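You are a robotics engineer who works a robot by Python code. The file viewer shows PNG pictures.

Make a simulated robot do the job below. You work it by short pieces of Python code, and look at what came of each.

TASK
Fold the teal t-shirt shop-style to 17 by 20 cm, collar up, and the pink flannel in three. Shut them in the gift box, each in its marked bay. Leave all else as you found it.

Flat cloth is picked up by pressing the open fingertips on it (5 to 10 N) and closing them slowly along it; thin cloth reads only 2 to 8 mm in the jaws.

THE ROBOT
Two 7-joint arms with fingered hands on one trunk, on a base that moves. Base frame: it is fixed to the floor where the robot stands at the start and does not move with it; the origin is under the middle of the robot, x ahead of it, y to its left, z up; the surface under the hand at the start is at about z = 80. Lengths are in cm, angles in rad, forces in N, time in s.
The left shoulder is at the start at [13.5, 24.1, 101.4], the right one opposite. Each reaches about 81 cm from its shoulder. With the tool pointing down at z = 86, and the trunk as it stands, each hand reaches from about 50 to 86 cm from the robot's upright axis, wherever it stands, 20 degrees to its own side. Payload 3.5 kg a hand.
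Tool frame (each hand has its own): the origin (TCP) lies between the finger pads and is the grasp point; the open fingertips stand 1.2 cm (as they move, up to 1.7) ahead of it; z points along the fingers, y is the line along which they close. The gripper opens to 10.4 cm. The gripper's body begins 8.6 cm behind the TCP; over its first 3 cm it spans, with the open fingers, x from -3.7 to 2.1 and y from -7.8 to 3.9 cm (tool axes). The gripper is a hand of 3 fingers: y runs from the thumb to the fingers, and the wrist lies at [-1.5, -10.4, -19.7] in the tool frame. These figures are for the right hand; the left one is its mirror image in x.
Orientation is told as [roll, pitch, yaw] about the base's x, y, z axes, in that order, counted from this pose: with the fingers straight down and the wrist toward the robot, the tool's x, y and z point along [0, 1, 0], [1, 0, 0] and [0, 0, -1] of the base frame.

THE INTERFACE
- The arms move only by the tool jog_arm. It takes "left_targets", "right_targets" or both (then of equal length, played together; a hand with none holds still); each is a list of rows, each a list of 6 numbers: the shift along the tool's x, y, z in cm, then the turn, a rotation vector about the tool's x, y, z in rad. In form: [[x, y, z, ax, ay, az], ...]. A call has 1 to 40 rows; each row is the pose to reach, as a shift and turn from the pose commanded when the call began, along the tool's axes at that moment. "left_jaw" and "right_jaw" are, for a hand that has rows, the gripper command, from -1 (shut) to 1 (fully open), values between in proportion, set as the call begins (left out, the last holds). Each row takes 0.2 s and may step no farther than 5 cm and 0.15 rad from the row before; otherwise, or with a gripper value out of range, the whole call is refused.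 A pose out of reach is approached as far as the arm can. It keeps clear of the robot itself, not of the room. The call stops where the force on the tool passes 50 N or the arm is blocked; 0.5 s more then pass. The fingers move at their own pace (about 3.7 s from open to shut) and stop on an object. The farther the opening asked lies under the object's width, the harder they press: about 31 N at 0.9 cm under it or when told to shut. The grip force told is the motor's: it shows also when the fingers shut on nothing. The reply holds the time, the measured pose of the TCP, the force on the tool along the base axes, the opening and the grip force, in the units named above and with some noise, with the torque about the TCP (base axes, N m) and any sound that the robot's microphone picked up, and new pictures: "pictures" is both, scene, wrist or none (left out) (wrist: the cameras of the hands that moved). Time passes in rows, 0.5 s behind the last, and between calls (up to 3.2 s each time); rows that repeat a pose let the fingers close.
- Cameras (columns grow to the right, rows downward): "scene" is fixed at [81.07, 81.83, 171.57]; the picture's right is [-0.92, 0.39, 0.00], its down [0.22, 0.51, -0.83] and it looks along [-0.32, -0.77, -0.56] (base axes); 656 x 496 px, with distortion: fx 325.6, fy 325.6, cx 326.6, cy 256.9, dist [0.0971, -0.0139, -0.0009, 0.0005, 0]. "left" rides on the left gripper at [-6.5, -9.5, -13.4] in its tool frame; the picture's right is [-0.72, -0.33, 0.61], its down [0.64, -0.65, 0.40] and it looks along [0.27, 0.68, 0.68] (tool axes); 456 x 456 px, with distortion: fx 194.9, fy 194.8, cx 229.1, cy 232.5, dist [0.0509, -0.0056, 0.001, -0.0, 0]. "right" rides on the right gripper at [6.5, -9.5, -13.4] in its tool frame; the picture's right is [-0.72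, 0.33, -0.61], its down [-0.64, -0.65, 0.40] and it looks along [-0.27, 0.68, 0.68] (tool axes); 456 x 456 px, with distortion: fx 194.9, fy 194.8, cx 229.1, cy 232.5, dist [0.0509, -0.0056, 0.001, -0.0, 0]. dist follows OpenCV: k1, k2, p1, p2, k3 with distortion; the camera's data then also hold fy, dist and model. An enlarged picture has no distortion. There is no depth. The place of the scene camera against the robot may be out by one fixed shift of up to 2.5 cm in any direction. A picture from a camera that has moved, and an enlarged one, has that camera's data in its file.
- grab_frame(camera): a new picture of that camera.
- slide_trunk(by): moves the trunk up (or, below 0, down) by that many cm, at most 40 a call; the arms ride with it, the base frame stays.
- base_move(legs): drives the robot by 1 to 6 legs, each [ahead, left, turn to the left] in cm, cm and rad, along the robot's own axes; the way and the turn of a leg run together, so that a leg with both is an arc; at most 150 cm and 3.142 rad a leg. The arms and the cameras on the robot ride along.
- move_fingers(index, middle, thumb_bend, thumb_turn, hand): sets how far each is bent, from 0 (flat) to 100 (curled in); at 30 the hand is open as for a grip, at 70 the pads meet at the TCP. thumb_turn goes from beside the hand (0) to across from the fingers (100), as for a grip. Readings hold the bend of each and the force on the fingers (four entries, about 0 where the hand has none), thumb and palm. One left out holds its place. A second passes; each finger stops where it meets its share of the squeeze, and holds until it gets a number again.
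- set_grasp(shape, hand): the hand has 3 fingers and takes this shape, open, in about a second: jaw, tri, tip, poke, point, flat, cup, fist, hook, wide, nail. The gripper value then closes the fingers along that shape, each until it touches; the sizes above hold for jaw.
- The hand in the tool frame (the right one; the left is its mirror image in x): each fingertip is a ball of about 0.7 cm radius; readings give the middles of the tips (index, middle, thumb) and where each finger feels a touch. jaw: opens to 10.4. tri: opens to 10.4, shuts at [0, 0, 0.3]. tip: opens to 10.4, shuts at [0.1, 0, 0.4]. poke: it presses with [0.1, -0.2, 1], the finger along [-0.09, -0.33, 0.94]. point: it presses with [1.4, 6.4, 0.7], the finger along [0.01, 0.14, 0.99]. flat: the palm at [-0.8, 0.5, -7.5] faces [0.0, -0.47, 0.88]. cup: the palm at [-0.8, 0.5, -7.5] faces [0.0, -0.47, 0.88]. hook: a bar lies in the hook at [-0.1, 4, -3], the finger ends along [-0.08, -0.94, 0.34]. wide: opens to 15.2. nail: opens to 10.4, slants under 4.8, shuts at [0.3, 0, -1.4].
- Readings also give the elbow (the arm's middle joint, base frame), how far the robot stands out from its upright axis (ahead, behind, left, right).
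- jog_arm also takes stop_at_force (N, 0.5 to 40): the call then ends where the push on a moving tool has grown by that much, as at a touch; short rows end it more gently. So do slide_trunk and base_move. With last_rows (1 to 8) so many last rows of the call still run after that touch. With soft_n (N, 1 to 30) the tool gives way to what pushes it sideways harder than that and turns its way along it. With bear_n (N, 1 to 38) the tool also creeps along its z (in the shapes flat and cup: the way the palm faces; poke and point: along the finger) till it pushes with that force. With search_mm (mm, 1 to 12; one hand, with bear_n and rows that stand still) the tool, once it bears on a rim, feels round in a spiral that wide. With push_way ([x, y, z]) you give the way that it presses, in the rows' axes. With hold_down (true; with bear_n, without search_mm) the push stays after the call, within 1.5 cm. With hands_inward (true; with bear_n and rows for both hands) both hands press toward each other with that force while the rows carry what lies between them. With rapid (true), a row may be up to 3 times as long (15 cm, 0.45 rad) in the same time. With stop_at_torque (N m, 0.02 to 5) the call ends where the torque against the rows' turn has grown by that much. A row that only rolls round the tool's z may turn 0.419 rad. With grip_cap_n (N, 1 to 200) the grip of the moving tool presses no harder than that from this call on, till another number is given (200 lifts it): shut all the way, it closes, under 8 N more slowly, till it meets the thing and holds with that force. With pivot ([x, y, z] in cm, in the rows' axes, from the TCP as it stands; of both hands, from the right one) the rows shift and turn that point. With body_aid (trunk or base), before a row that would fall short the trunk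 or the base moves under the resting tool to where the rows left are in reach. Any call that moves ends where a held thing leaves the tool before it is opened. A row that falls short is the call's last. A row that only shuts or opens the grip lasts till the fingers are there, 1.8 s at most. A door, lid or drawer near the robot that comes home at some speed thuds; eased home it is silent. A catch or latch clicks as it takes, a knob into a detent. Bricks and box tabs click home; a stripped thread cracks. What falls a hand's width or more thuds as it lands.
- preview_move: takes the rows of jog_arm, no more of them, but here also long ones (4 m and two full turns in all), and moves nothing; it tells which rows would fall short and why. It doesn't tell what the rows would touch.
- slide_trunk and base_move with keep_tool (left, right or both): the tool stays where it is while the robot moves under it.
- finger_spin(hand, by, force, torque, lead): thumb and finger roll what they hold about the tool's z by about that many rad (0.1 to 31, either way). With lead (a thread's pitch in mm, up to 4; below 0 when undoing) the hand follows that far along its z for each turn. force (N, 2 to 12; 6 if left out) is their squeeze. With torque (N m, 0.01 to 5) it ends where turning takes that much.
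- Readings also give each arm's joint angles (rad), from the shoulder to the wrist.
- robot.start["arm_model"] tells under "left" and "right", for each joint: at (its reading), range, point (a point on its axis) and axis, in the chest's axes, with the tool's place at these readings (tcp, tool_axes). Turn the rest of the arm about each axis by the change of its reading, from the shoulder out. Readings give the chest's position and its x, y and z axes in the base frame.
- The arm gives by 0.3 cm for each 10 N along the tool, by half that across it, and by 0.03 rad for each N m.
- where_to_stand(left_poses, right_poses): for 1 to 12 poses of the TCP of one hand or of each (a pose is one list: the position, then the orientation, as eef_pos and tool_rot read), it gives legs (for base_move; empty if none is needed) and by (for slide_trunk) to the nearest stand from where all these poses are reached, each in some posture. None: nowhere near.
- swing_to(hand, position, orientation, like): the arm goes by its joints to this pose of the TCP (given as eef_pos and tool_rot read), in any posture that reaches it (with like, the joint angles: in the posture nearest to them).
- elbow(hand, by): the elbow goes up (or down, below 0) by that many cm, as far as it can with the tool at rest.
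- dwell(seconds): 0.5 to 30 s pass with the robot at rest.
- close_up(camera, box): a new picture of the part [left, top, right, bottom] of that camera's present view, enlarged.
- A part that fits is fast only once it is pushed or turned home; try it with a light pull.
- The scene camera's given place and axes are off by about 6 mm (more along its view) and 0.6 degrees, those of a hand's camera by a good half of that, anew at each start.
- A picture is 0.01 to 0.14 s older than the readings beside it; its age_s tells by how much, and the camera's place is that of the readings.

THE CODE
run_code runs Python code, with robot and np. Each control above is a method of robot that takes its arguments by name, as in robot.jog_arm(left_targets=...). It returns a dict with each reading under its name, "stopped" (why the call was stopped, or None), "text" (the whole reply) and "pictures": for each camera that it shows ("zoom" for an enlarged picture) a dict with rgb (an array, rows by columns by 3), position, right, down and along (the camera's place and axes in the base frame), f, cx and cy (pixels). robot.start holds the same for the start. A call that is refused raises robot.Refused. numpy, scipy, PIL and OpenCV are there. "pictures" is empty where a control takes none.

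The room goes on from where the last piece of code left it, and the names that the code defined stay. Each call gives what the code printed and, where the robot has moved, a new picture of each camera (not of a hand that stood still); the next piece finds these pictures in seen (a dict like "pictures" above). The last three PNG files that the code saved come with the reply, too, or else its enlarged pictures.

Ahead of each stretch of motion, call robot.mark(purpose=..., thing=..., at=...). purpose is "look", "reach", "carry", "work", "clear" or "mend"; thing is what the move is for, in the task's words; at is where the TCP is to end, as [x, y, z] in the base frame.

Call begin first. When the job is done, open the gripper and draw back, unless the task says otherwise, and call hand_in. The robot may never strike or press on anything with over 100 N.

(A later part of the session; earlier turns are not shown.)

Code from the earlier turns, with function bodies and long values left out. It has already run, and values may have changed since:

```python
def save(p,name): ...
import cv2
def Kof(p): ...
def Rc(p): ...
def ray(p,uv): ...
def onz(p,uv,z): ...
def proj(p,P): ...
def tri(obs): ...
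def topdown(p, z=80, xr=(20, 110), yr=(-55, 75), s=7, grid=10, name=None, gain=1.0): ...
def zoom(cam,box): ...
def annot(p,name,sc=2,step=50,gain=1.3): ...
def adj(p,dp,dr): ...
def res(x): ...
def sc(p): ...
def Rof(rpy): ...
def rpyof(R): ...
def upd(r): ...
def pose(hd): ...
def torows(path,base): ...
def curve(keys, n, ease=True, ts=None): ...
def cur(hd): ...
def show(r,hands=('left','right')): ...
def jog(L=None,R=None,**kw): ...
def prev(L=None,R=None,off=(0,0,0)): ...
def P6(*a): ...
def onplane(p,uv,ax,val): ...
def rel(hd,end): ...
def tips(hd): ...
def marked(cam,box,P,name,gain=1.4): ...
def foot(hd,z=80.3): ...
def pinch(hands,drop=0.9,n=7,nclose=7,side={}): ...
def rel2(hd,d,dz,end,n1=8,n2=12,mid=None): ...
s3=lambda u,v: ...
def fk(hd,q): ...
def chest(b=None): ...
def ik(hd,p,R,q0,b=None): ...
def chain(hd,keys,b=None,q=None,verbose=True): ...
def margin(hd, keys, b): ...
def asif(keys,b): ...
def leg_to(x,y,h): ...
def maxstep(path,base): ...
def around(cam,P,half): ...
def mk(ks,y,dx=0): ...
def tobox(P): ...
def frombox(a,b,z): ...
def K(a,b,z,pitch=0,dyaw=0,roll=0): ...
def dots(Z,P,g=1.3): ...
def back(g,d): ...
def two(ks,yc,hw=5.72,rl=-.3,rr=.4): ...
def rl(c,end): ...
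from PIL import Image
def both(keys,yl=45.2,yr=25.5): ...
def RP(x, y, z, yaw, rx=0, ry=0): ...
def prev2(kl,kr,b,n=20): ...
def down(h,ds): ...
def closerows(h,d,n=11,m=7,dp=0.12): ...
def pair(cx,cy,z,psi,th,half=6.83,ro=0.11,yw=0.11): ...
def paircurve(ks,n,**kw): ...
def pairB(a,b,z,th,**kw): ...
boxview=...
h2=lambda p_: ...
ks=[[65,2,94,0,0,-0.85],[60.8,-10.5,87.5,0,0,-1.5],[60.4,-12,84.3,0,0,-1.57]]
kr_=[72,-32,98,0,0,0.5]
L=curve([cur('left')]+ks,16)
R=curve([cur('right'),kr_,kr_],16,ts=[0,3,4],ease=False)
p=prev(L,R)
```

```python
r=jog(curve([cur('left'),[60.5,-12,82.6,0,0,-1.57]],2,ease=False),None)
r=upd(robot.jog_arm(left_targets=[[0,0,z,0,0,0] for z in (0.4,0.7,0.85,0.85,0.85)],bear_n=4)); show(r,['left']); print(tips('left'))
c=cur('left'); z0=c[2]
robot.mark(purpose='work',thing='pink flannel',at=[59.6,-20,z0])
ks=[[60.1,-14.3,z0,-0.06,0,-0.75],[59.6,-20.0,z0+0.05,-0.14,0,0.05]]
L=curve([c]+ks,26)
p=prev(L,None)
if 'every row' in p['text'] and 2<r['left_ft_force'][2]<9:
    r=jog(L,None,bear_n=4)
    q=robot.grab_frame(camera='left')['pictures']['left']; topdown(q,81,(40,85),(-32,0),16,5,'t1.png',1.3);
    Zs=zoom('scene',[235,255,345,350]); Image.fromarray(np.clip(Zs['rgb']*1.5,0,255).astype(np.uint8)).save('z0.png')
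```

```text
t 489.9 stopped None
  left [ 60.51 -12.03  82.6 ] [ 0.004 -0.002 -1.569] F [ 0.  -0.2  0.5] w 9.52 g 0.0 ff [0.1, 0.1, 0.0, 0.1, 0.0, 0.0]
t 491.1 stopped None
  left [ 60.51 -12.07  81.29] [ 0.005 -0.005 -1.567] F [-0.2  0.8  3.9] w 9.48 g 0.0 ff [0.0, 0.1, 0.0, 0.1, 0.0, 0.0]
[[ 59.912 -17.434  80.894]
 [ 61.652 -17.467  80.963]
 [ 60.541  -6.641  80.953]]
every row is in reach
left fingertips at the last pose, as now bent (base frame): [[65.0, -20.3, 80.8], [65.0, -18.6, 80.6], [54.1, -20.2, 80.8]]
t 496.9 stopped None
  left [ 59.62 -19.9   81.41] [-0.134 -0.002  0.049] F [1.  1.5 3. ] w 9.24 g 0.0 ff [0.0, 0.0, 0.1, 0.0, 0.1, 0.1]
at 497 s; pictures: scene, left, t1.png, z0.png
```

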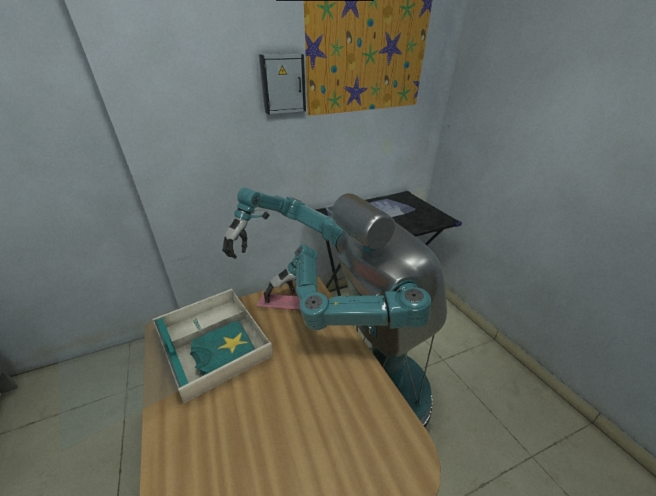

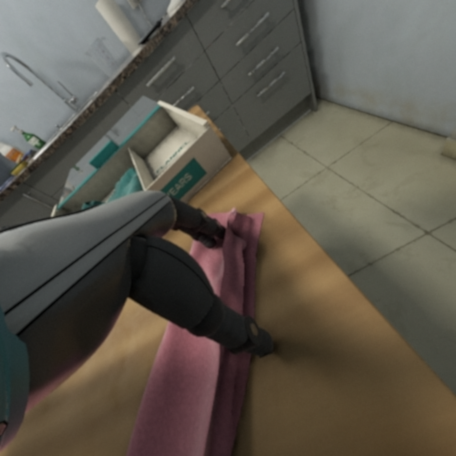

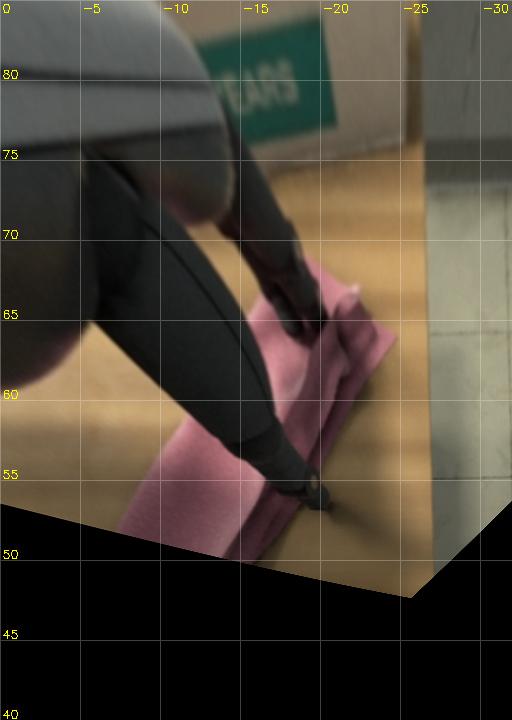

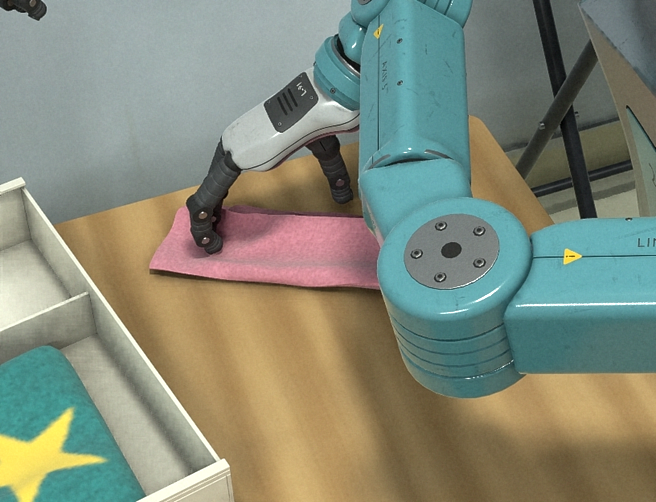

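```python
robot.mark(purpose='mend',thing='pink flannel',at=[59.6,-20,81.4])
c=cur('left'); F=np.array([65.0,-19.6])
def fp(yw,z,pt=-0.022): return [F[0]-5.4*np.cos(yw),F[1]-5.4*np.sin(yw),z,-0.14,pt,yw]
L=curve([c,fp(0.02,83.6),fp(-0.3,84.0),fp(-0.55,83.4),fp(-0.56,82.3)],12,ts=[0,3,6,9.5,12],ease=False)
p=prev(L,None)
if 'every row' in p['text']:
    r=jog(L,None); t0=np.array(r['left_ft_torque'])
    r=upd(robot.jog_arm(left_targets=down('left',(0.4,0.7,0.9,0.9,0.9)),bear_n=6)); show(r,['left']); print(tips('left'))
    dt=np.array(r['left_ft_torque'])-t0; print('torque about tool x',dt@Rof(cur('left')[3:])[:,0])
    q=robot.grab_frame(camera='left')['pictures']['left']; topdown(q,81,(40,85),(-32,0),16,5,'t1.png',1.3);
```

```text
every row is in reach
left fingertips at the last pose, as now bent (base frame): [[64.7, -20.1, 82.0], [65.6, -18.7, 81.8], [55.8, -13.8, 81.8]]
t 499.7 stopped None
  left [ 60.44 -16.74  82.23] [-0.147 -0.021 -0.559] F [0.7 1.  0.2] w 9.28 g 0.0 ff [0.1, 0.0, 0.0, 0.0, 0.0, 0.1]
t 501.2 stopped None
  left [ 60.44 -16.86  81.29] [-0.145 -0.028 -0.558] F [-0.2  0.9  6.6] w 9.24 g 0.0 ff [0.1, 0.0, 0.0, 0.1, 0.1, 0.0]
[[ 64.636 -20.274  81.114]
 [ 65.591 -18.83   80.923]
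 [ 55.845 -13.987  80.824]]
torque about tool x -0.07459194729978694
at 501 s; pictures: scene, left, t1.png
```

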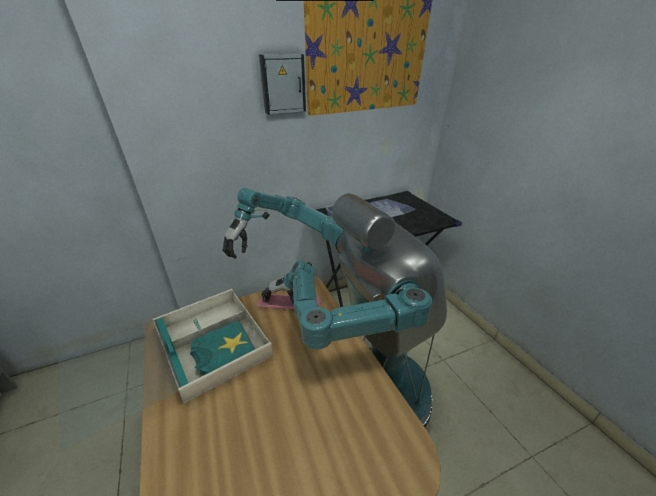

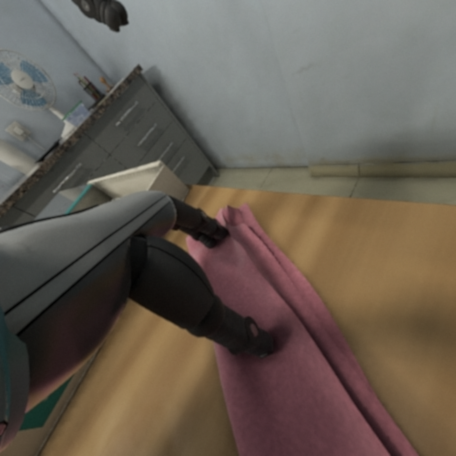

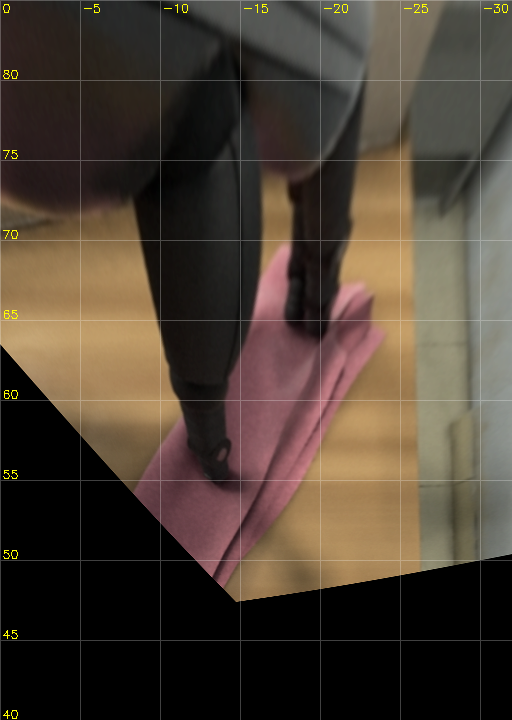

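```python
c=cur('left'); F=np.array([65.0,-19.6])
L=curve([c]+[fp(y_,c[2],-0.026) for y_ in (-0.35,-0.15,0.07)],13)
p=prev(L,None)
if 'every row' in p['text']:
    r=jog(L,None,bear_n=6)
    q=robot.grab_frame(camera='left')['pictures']['left']; topdown(q,81,(40,85),(-32,0),16,5,'t1.png',1.3);
    Zs=zoom('scene',[235,255,345,350]); Image.fromarray(np.clip(Zs['rgb']*1.5,0,255).astype(np.uint8)).save('z0.png')
```

```text
every row is in reach
left fingertips at the last pose, as now bent (base frame): [[65.0, -20.2, 80.8], [64.9, -18.5, 80.6], [54.1, -20.3, 80.6]]
t 504.2 stopped None
  left [ 59.7  -19.81  81.33] [-0.129 -0.024  0.07 ] F [0.7 0.7 6. ] w 9.34 g 0.0 ff [0.0, 0.1, 0.1, 0.1, 0.0, 0.0]
at 504 s; pictures: scene, left, t1.png, z0.png
```

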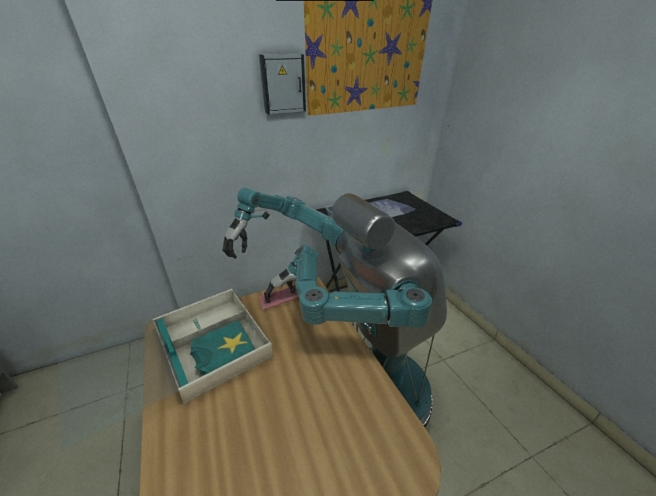

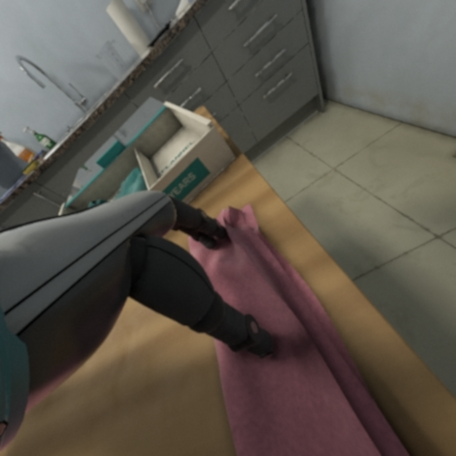

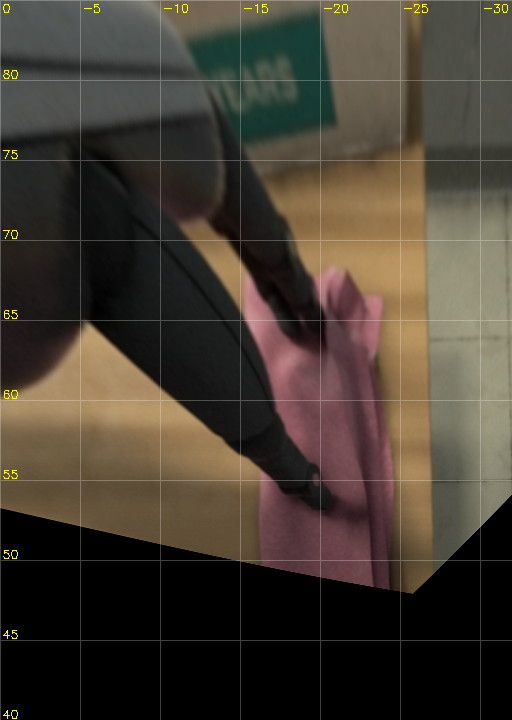

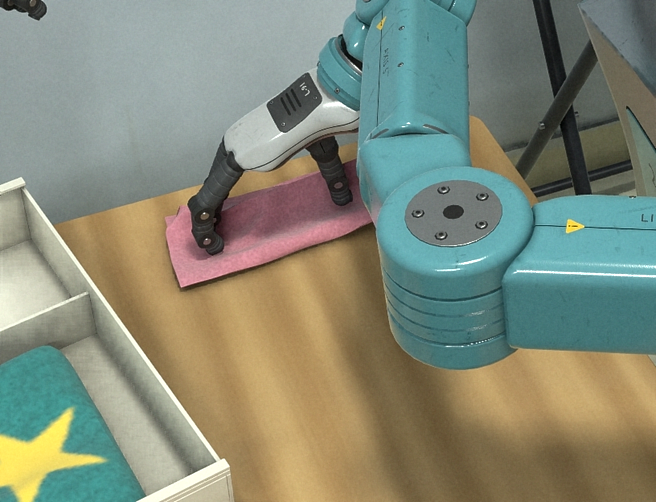

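```python
c=cur('left')
r=jog(curve([c,c+[3.0,0.1,0,0,0,0]],5),None,bear_n=5)
robot.mark(purpose='reach',thing='pink flannel',at=[67.2,-19.6,81.5])
c=cur('left')
kl=[c+[0,0.1,3,0,0,0],[62.5,-14,91,-0.1,0,-0.1],[63,4,96,0,0,-0.25],[64,25,96,0,0,-0.2]]
kr=[cur('right'),cur('right')+[0,0.3,-0.2,0,0,0],[69.5,-25,91.5,0,0,0.3],[67.2,-19.6,85,0,0,0.07]]
ts=[0,3,7,14,22]
L=curve([c]+kl,22,ts=ts,ease=False);R=curve([cur('right')]+kr,22,ts=ts,ease=False)
p=prev(L,R)
if 'every row' in p['text']:
    r=jog(L,R,right_jaw=-0.42)
    Z=around('right',np.r_[cur('right')[:2],81],110)
    im=np.clip(Z['rgb']*1.4,0,255).astype(np.uint8)
    for a_,b_ in proj(Z,foot('right',80.8)): cv2.circle(im,(int(a_),int(b_)),3,(255,0,0),-1)
    Image.fromarray(im).save('z1.png')
    Zs=zoom('scene',[235,255,345,350]); Image.fromarray(np.clip(Zs['rgb']*1.5,0,255).astype(np.uint8)).save('z0.png')
    topdown(Z,80.8,(58,76),(-28,-10),32,1,'t1.png',1.4)
```

```text
t 505.9 stopped None
  left [ 62.6  -19.69  81.38] [-0.136 -0.028  0.072] F [-1.4  0.   4.2] w 9.34 g 0.1 ff [0.0, 0.0, 0.0, 0.0, 0.0, 0.0]
every row is in reach
left fingertips at the last pose, as now bent (base frame): [[69.4, 23.3, 95.4], [69.9, 25.0, 95.4], [59.0, 26.1, 95.6]]
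right fingertips at the last pose, as now bent (base frame): [[69.5, -18.8, 84.5], [69.6, -20.5, 84.5], [64.9, -19.7, 84.6]]
t 510.7 stopped None
  left [64.29 24.96 95.86] [-0.002  0.004 -0.206] F [ 0.6  0.  -0.6] w 9.55 g 0.0 ff [0.0, 0.0, 0.1, 0.1, 0.0, 0.0]
  right [ 67.21 -19.6   84.97] [0.002 0.    0.07 ] F [ 0.2 -0.1  0. ] w 3.01 g 0.0 ff [0.0, 0.0, 0.1, 0.0, 0.1, 0.0]
at 511 s; pictures: scene, right, left, z1.png, z0.png, t1.png
```

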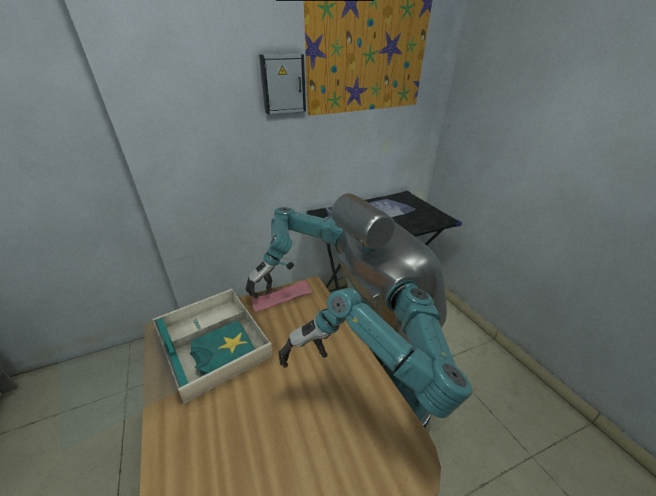

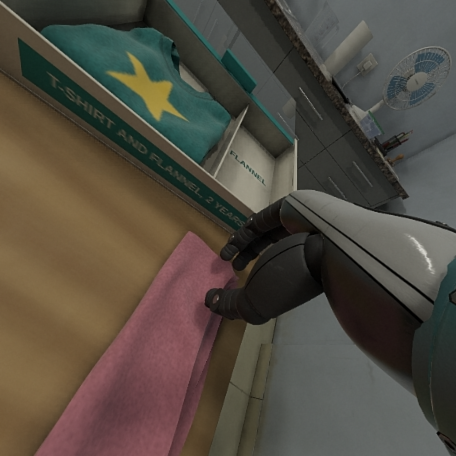

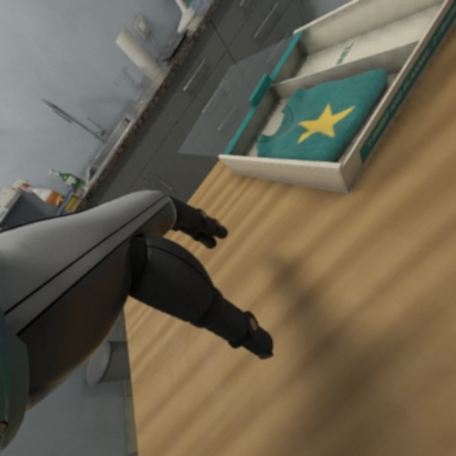

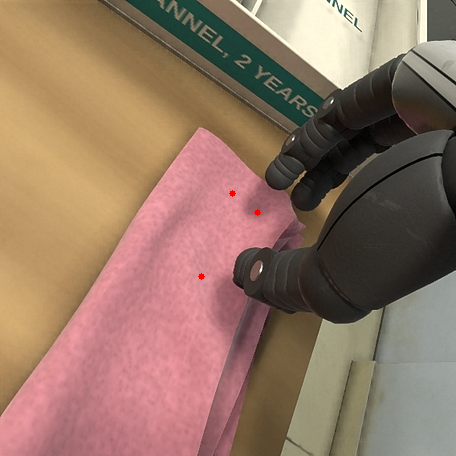

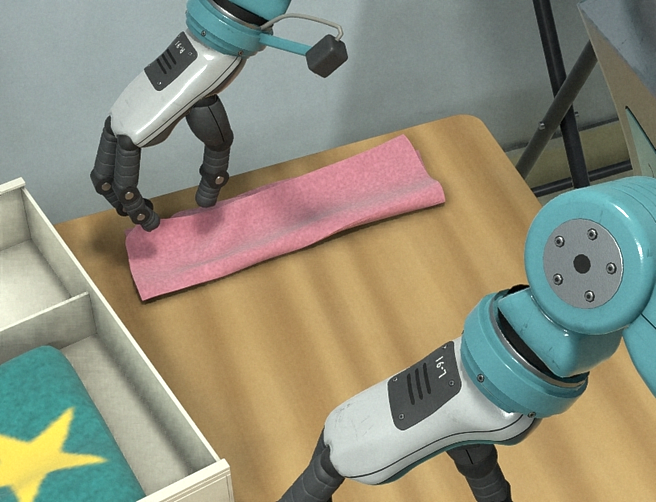

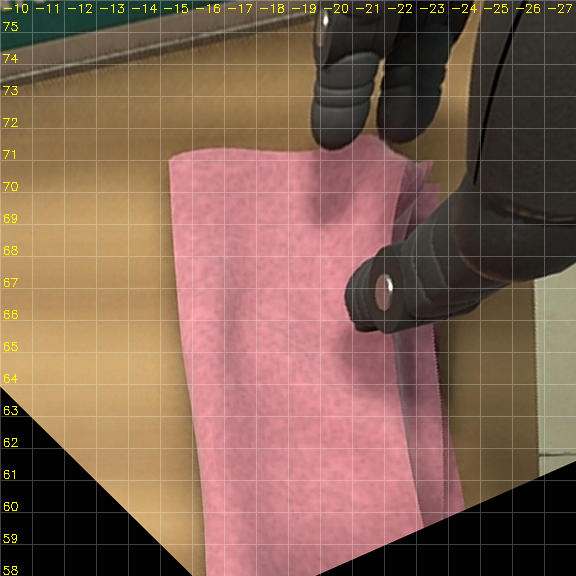

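```python
r=jog(None,curve([cur('right'),[67.0,-19.6,82.3,0,0,0.07]],4))
r=pinch(['right'],drop=1.0,n=7,nclose=7)
robot.mark(purpose='carry',thing='pink flannel',at=list(frombox(18.7,27.8,82)))
c=cur('right')
r=jog(None,curve([c,c+[0.3,0,3,0,0,0],c+[1.5,-0.3,7.5,0,0,0.04]],8)); print(r['right_fingertips'])
Zs=zoom('scene',[225,250,335,345]); Image.fromarray(np.clip(Zs['rgb']*1.5,0,255).astype(np.uint8)).save('z0.png')
Z=around('right',np.r_[cur('right')[:3]],110);Image.fromarray(np.clip(Z['rgb']*1.5,0,255).astype(np.uint8)).save('z1.png')
```

```text
t 511.9 stopped None
  right [ 66.98 -19.57  82.25] [0.002 0.    0.072] F [0.5 0.4 0. ] w 3.01 g 0.1 ff [0.0, 0.0, 0.0, 0.0, 0.1, 0.0]
t 513.2 stopped None
  right [ 67.   -19.57  81.46] [-0.002 -0.003  0.07 ] F [-0.5 -0.5  7.3] w 3.01 g 0.0 ff [0.0, 0.0, 0.0, 0.0, 0.0, 0.1]
t 516.2 stopped None
  right [ 67.04 -19.6   81.55] [-0.002 -0.002  0.07 ] F [-0.5 -0.4  6.9] w 0.0 g 30.8 ff [0.0, 0.1, 0.0, 0.0, 0.1, 0.0]
[[0.59, 0.58, 0.41], [-1.04, 0.44, 0.33], [-0.01, -0.81, 0.33]]
t 518.2 stopped None
  right [ 68.54 -19.9   88.73] [0.    0.003 0.108] F [ 0.3 -0.2 -0.2] w 0.0 g 31.0 ff [0.1, 0.0, 0.0, 0.1, 0.0, 0.0]
[[0.62, 0.49, 0.41], [-0.94, 0.19, 0.45], [-0.04, -0.45, 0.31]]
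at 518 s; pictures: scene, right, z0.png, z1.png
```

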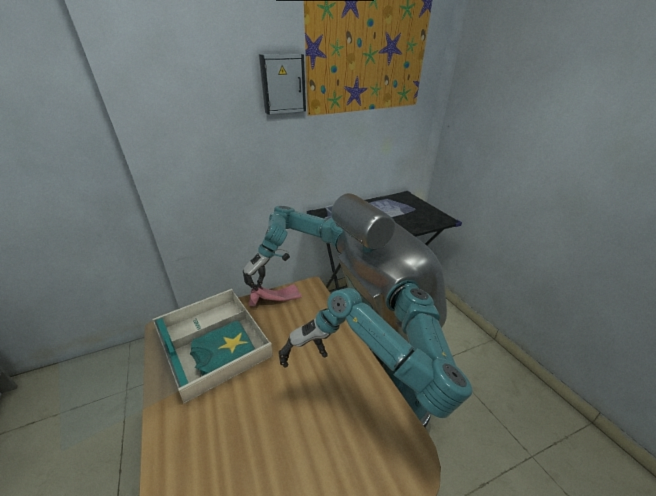

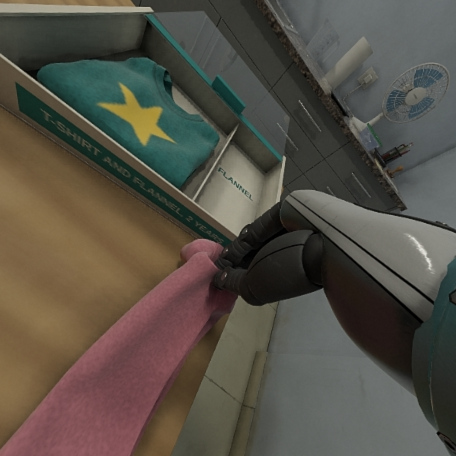

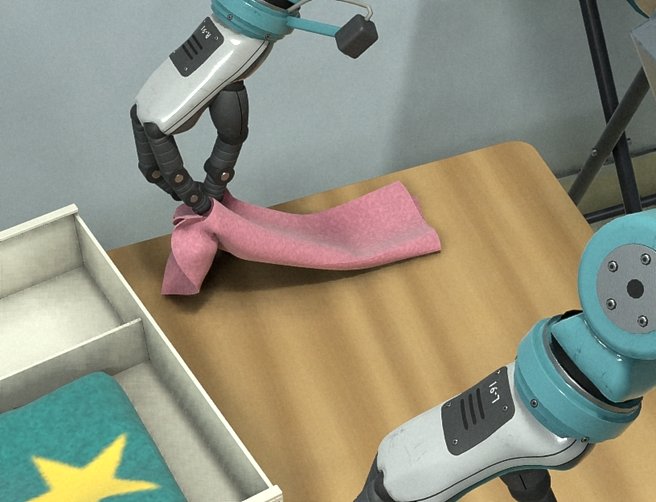

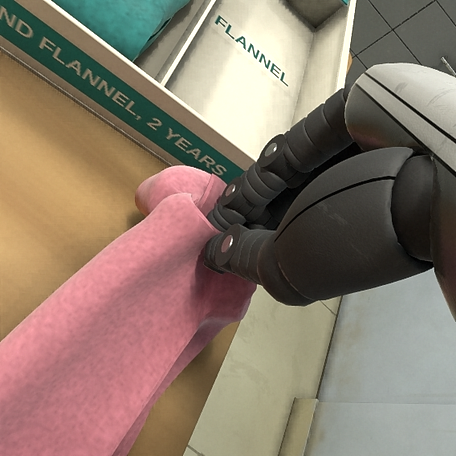

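```python
Z1=Z; S1=sc(Zs)
print(tri([(S1,(163,293)),(Z1,(136,200))]), onplane(S1,(163,293),0,71), onplane(S1,(197,294),0,69))
Zs=zoom('scene',[240,272,290,318]); Image.fromarray(np.clip(Zs['rgb']*1.5,0,255).astype(np.uint8)).save('z0.png')
Zr=zoom('right',[60,230,286,456]); Image.fromarray(np.clip(Zr['rgb']*1.6,0,255).astype(np.uint8)).resize((800,800),Image.BICUBIC).save('z1.png')
q=robot.grab_frame(camera='left')['pictures']['left']; print(proj(q,np.array([[68,-19,86.]])))
```

```text
(array([ 72.2  , -17.567,  81.456]), [1.0876774882069173, 1.0876774882069287]) [[ 71.    -41.501  61.582]] [[ 69.    -32.128  68.66 ]]
[[-10000. -10000.]]
at 518 s; pictures: z0.png, z1.png
```

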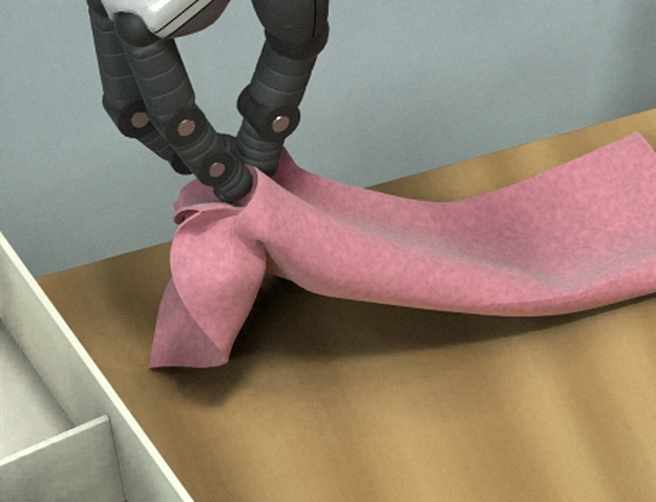

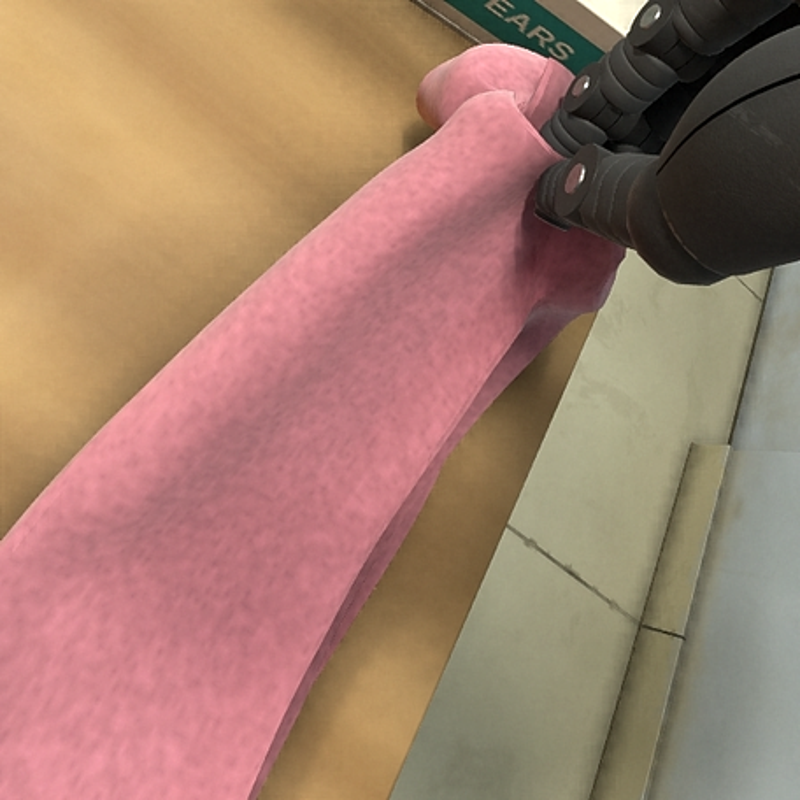

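```python
robot.mark(purpose='mend',thing='pink flannel',at=[68.6,-19.7,81.9])
c=cur('right')
r=jog(None,curve([c,[68.6,-19.7,81.9,0,0,0.08]],9))
Zs=zoom('scene',[240,272,320,330]); Image.fromarray(np.clip(Zs['rgb']*1.5,0,255).astype(np.uint8)).save('z0.png')
Zr=zoom('right',[60,170,326,436]); Image.fromarray(np.clip(Zr['rgb']*1.6,0,255).astype(np.uint8)).resize((800,800),Image.BICUBIC).save('z1.png')
```

```text
t 520.4 stopped None
  right [ 68.61 -19.73  81.91] [-0.005 -0.002  0.082] F [ 0.6 -0.4  2.2] w 0.0 g 30.8 ff [0.0, 0.1, 0.0, 0.1, 0.0, 0.1]
at 520 s; pictures: scene, right, z0.png, z1.png
```

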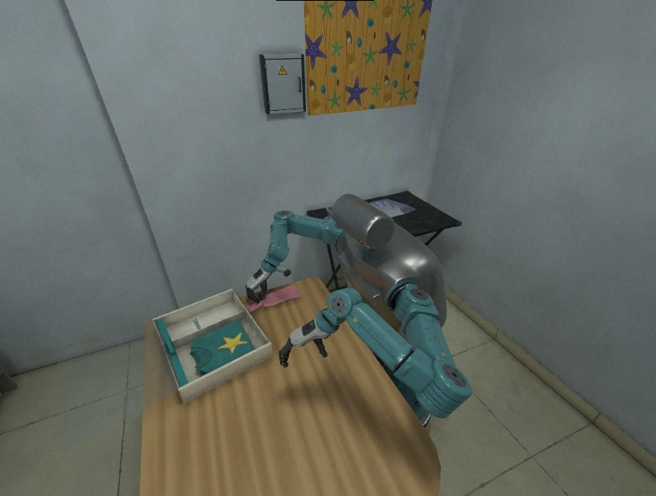

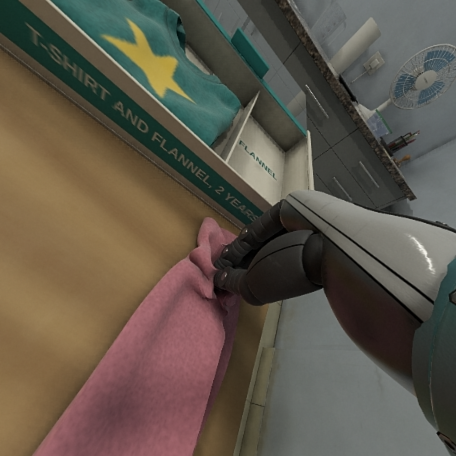

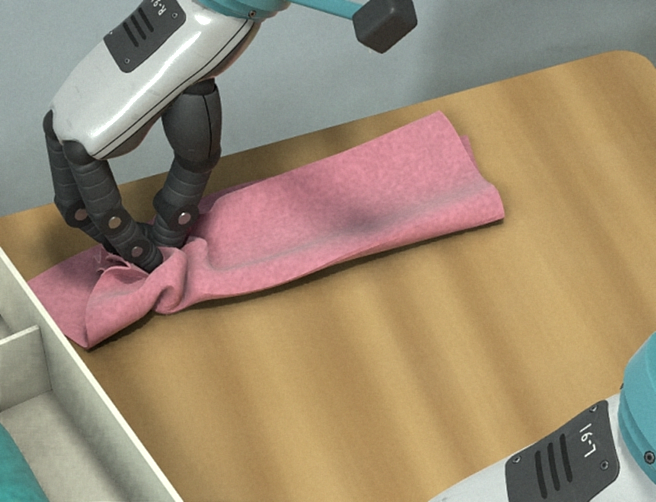

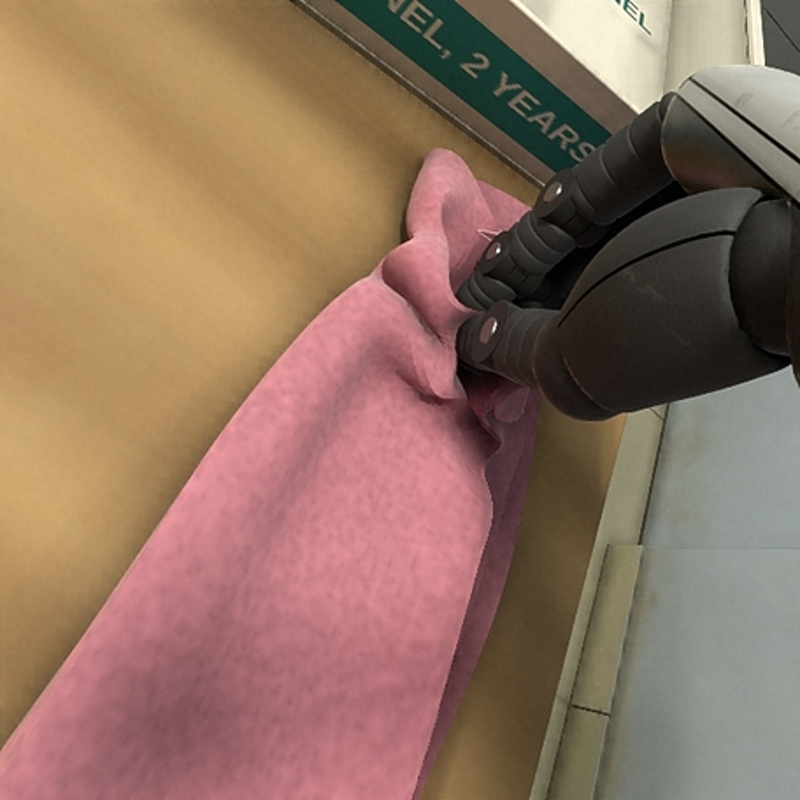

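```python
robot.mark(purpose='carry',thing='pink flannel',at=list(frombox(17.5,27.7,83)))
c=cur('right'); print(tobox(c[:3]))
ks=[[68.0,-19.9,87,0,0,0.1],K(-6.3,27.3,92.8,0,-0.06),K(-1,27.7,95.3,0,0),K(6,27.7,94.6,0,0),K(11.5,27.7,92,-0.05,0),K(16,27.7,88.8,-0.1,0)]
R=curve([c]+ks,28)
p=prev(None,R)
if 'every row' in p['text']:
    r=jog(None,R[:14])
    Zs=zoom('scene',[200,245,310,335]); Image.fromarray(np.clip(Zs['rgb']*1.5,0,255).astype(np.uint8)).save('z0.png')
    print(tobox(cur('right')[:3]))
```

```text
[-7.506 26.623 81.91 ]
every row is in reach
right fingertips at the last pose, as now bent (base frame): [[92.2, -15.1, 88.3], [92.2, -16.7, 88.3], [91.3, -15.9, 88.3]]
t 523.7 stopped None
  right [ 75.6  -19.37  95.18] [-0.002  0.     0.209] F [ 0.3  0.4 -0.6] w 0.0 g 30.9 ff [0.1, 0.0, 0.0, 0.0, 0.1, 0.0]
[-0.595 27.73  95.18 ]
at 524 s; pictures: scene, right, z0.png
```

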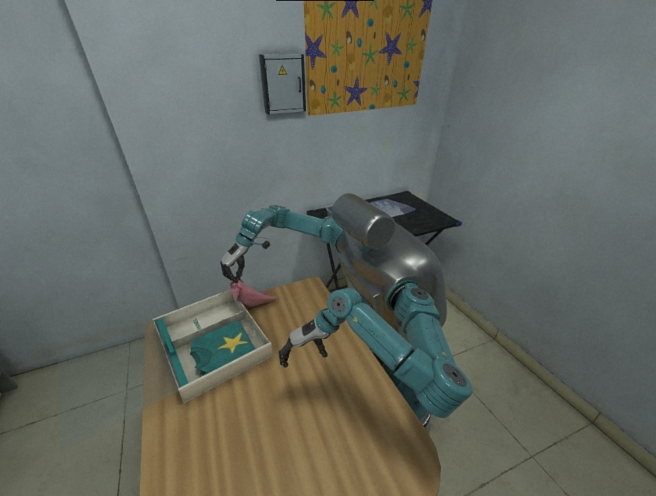

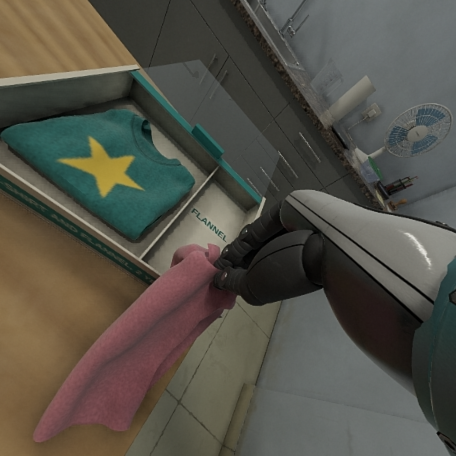

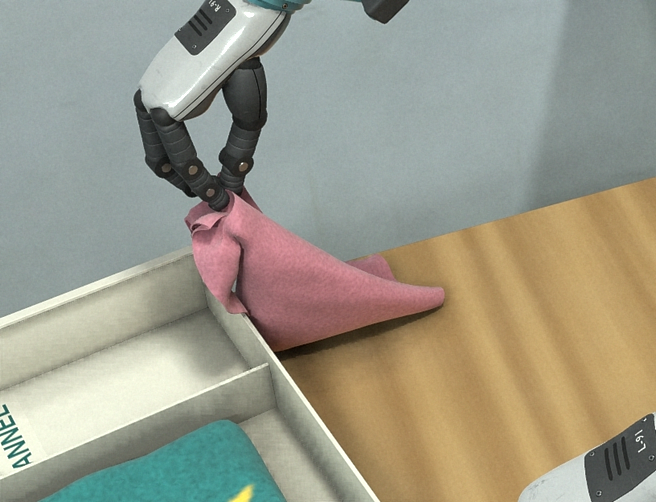

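```python
r=jog(None,R[14:])
Zs=zoom('scene',[165,255,275,345]); Image.fromarray(np.clip(Zs['rgb']*1.5,0,255).astype(np.uint8)).save('z0.png')
print(tobox(cur('right')[:3]))
Zl=around('left',frombox(6,28,84),60); Image.fromarray(np.clip(Zl['rgb']*1.4,0,255).astype(np.uint8)).save('z2.png')
```

```text
t 527.2 stopped None
  right [ 91.76 -15.85  88.81] [ 0.002 -0.098  0.211] F [-0.4 -0.3 -0.2] w 0.0 g 31.3 ff [0.0, 0.0, 0.0, 0.1, 0.0, 0.0]
[15.944 27.661 88.81 ]
at 528 s; pictures: scene, right, z0.png, z2.png
```

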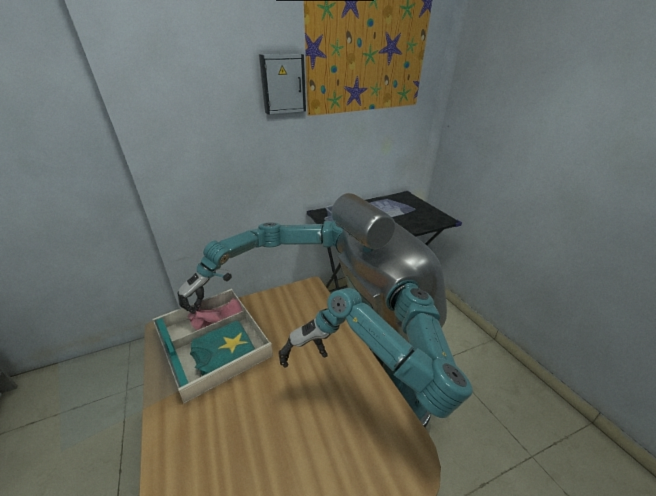

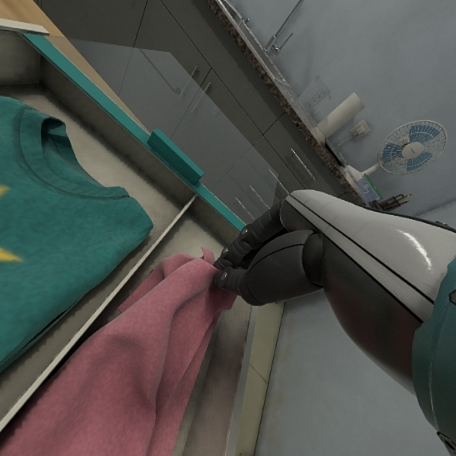

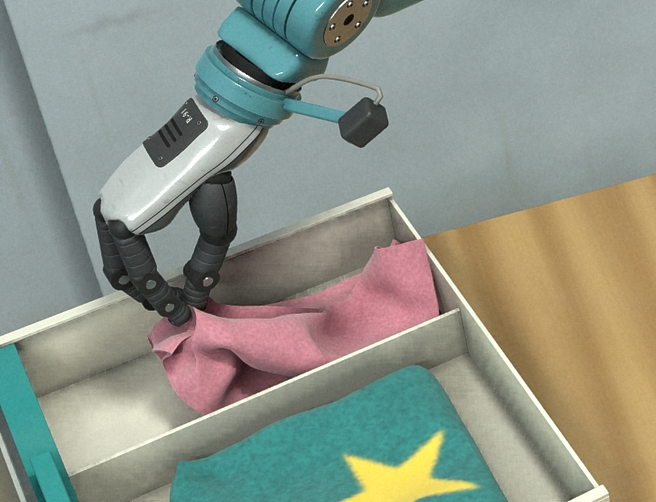

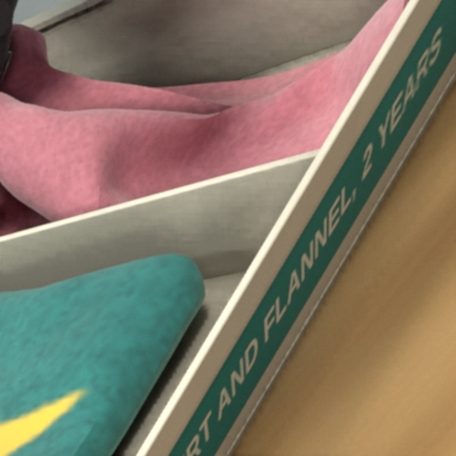

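```python
q=robot.grab_frame(camera='right')['pictures']['right']; boxview(q,81.5,'t1.png',1.7,(-2,28),(16,38),24)
Zr=zoom('right',[0,196,260,456]); Image.fromarray(np.clip(Zr['rgb']*1.8,0,255).astype(np.uint8)).resize((800,800),Image.BICUBIC).save('z1.png')
Zs=zoom('scene',[180,285,250,340]); Image.fromarray(np.clip(Zs['rgb']*1.5,0,255).astype(np.uint8)).save('z0.png')
```

```text
at 528 s; pictures: t1.png, z1.png, z0.png
```

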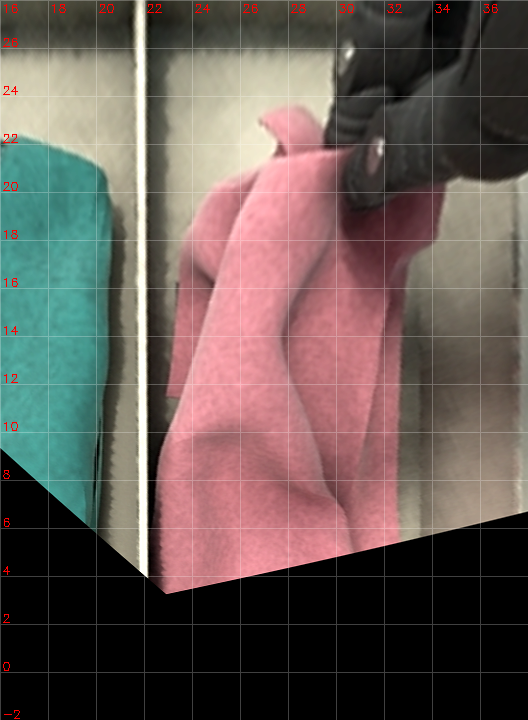

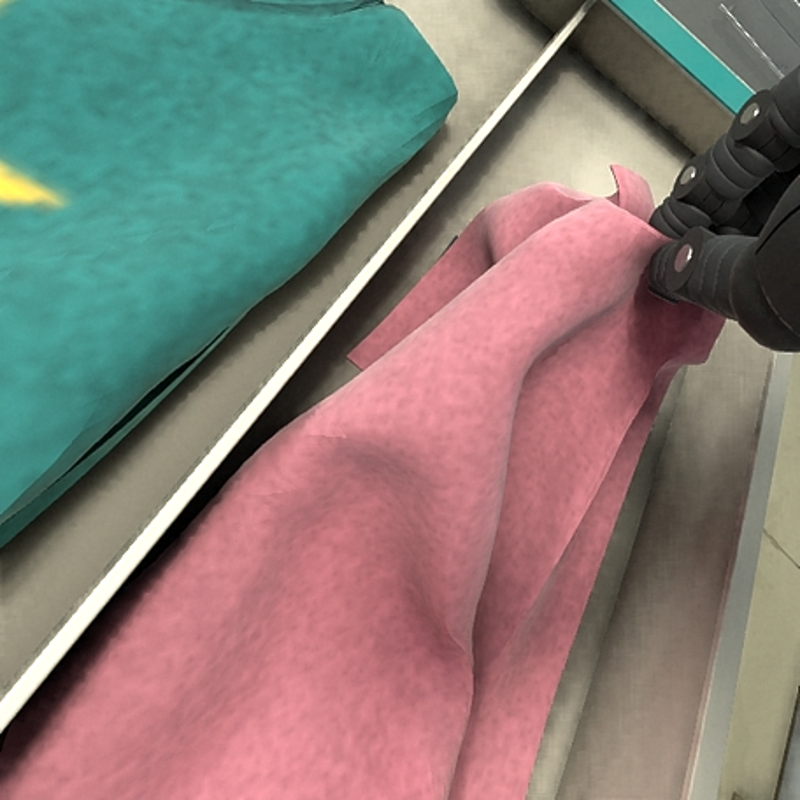

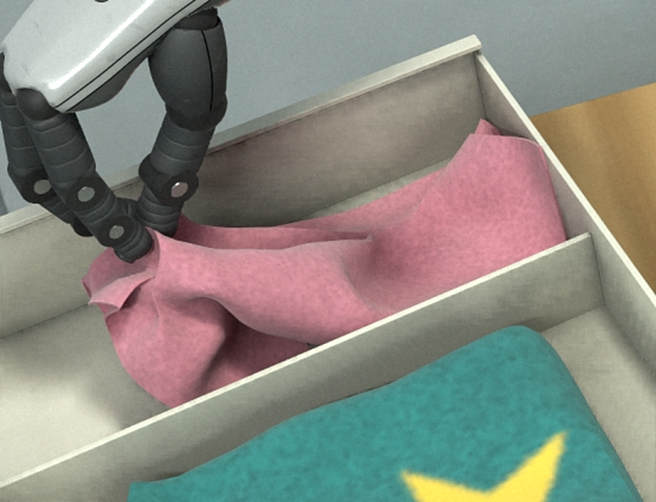

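```python
robot.mark(purpose='mend',thing='pink flannel',at=list(frombox(15,28,93.3)))
r=jog(None,curve([cur('right'),K(15,28,93.3,-0.1,0)],6))
Zr=zoom('right',[0,196,260,456]); Image.fromarray(np.clip(Zr['rgb']*1.8,0,255).astype(np.uint8)).resize((800,800),Image.BICUBIC).save('z1.png')
Zs=zoom('scene',[180,275,250,340]); Image.fromarray(np.clip(Zs['rgb']*1.5,0,255).astype(np.uint8)).save('z0.png')
Zl=around('left',frombox(13,28,86),55); Image.fromarray(np.clip(Zl['rgb']*1.4,0,255).astype(np.uint8)).save('z2.png')
```

```text
t 529.4 stopped None
  right [ 90.92 -16.43  93.3 ] [ 0.002 -0.098  0.211] F [ 0.3 -0.3 -0.1] w 0.0 g 31.1 ff [0.1, 0.1, 0.0, 0.0, 0.0, 0.0]
at 530 s; pictures: scene, right, z1.png, z0.png, z2.png
```

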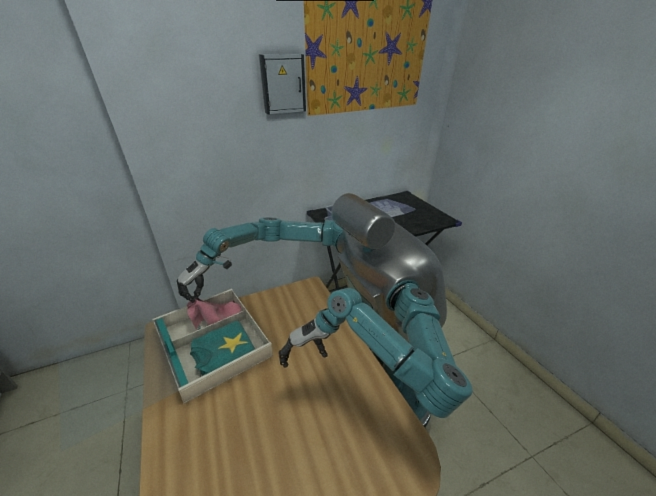

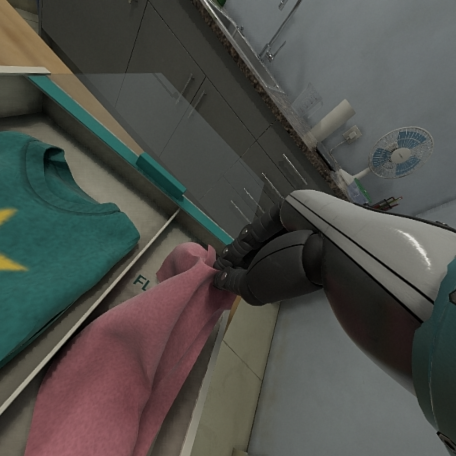

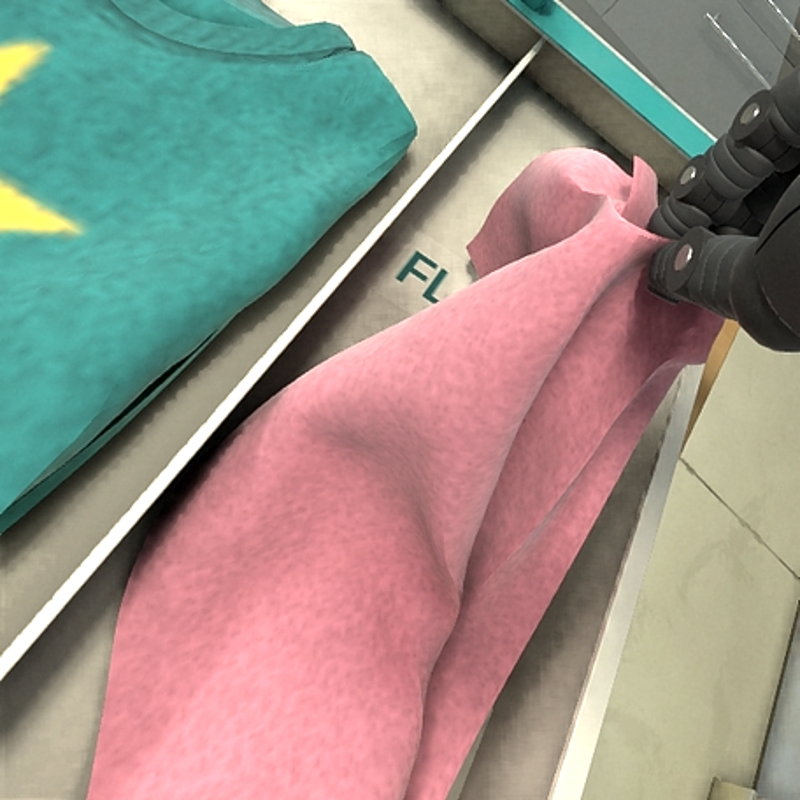

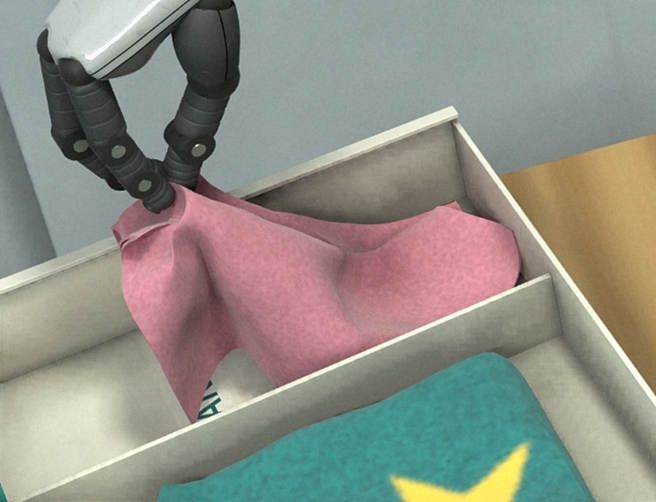

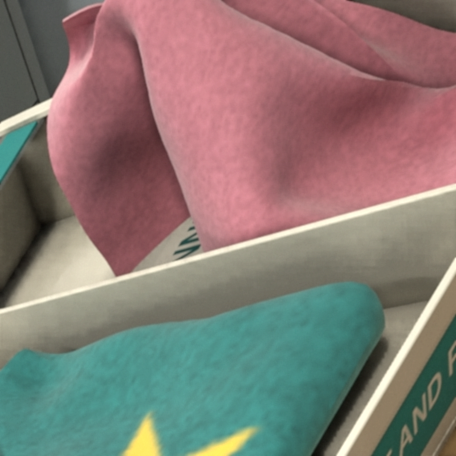

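```python
Ss=sc(Zs); k8=456/800
P_,e_=tri([(Zl,(117,274)),(Ss,(195,421))]); print('corner',np.round(tobox(P_),1),e_)
P_,e_=tri([(Zl,(117,274)),(Zr,(468*k8,250*k8))]); print('corner b',np.round(tobox(P_),1),e_)
P_,e_=tri([(Zl,(190,217)),(Ss,(236,347))]); print('edge',np.round(tobox(P_),1),e_)
P_,e_=tri([(Zl,(62,20)),(Ss,(112,228)),(Zr,(636*k8,157*k8))]); print('top corner',np.round(tobox(P_),1),e_)
P_,e_=tri([(Zl,(48,125)),(Ss,(124,290))]); print('lead edge',np.round(tobox(P_),1),e_)
print(tobox(Zr['position']))
import os; print(sorted([f for f in os.listdir('.') if f.endswith('.png')]))
```

```text
corner [17.3 24.3 82.5] [0.26187451557565633, 0.2618745155756641]
corner b [17.3 24.9 82.4] [0.2271317757609756, 0.22713177576097404]
edge [14.4 26.5 83.2] [0.1945684869904942, 0.19456848699051438]
top corner [17.7 26.4 92.4] [0.013965809521092243, 0.573163366630081, 0.5663175225043899]
lead edge [18.5 25.2 90. ] [0.37618378482539994, 0.37618378482539044]
[  4.218  21.569 105.66 ]
['a.png', 'b.png', 'c.png', 'floor.png', 'l.png', 'l0.png', 'left.png', 'm.png', 'neck.png', 'p.png', 'r.png', 'r0.png', 'right.png', 's0.png', 'shirt0.png', 'shirt1.png', 'shirt2.png', 't0.png', 't1.png', 't2.png', 'td.png', 'td_left.png', 'td_right.png', 'td_scene.png', 'z.png', 'z0.png', 'z1.png', 'z2.png']
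at 530 s; pictures: none, as the robot has not moved
```

```python
r=jog(None,curve([cur('right'),K(15.5,34.3,92.6,-0.1,-0.1)],8))
Zr=zoom('right',[0,196,260,456]); Image.fromarray(np.clip(Zr['rgb']*1.8,0,255).astype(np.uint8)).resize((800,800),Image.BICUBIC).save('z1.png')
Zs=zoom('scene',[180,275,250,340]); Image.fromarray(np.clip(Zs['rgb']*1.5,0,255).astype(np.uint8)).save('z0.png')
Zl=around('left',frombox(13,30,86),55); Image.fromarray(np.clip(Zl['rgb']*1.4,0,255).astype(np.uint8)).save('z2.png')
```

```text
t 531.9 stopped None
  right [ 92.72 -22.35  92.57] [ 0.    -0.101  0.113] F [ 0.3  0.3 -0.4] w 0.0 g 31.2 ff [0.0, 0.0, 0.0, 0.0, 0.0, 0.1]
at 532 s; pictures: scene, right, z1.png, z0.png, z2.png
```

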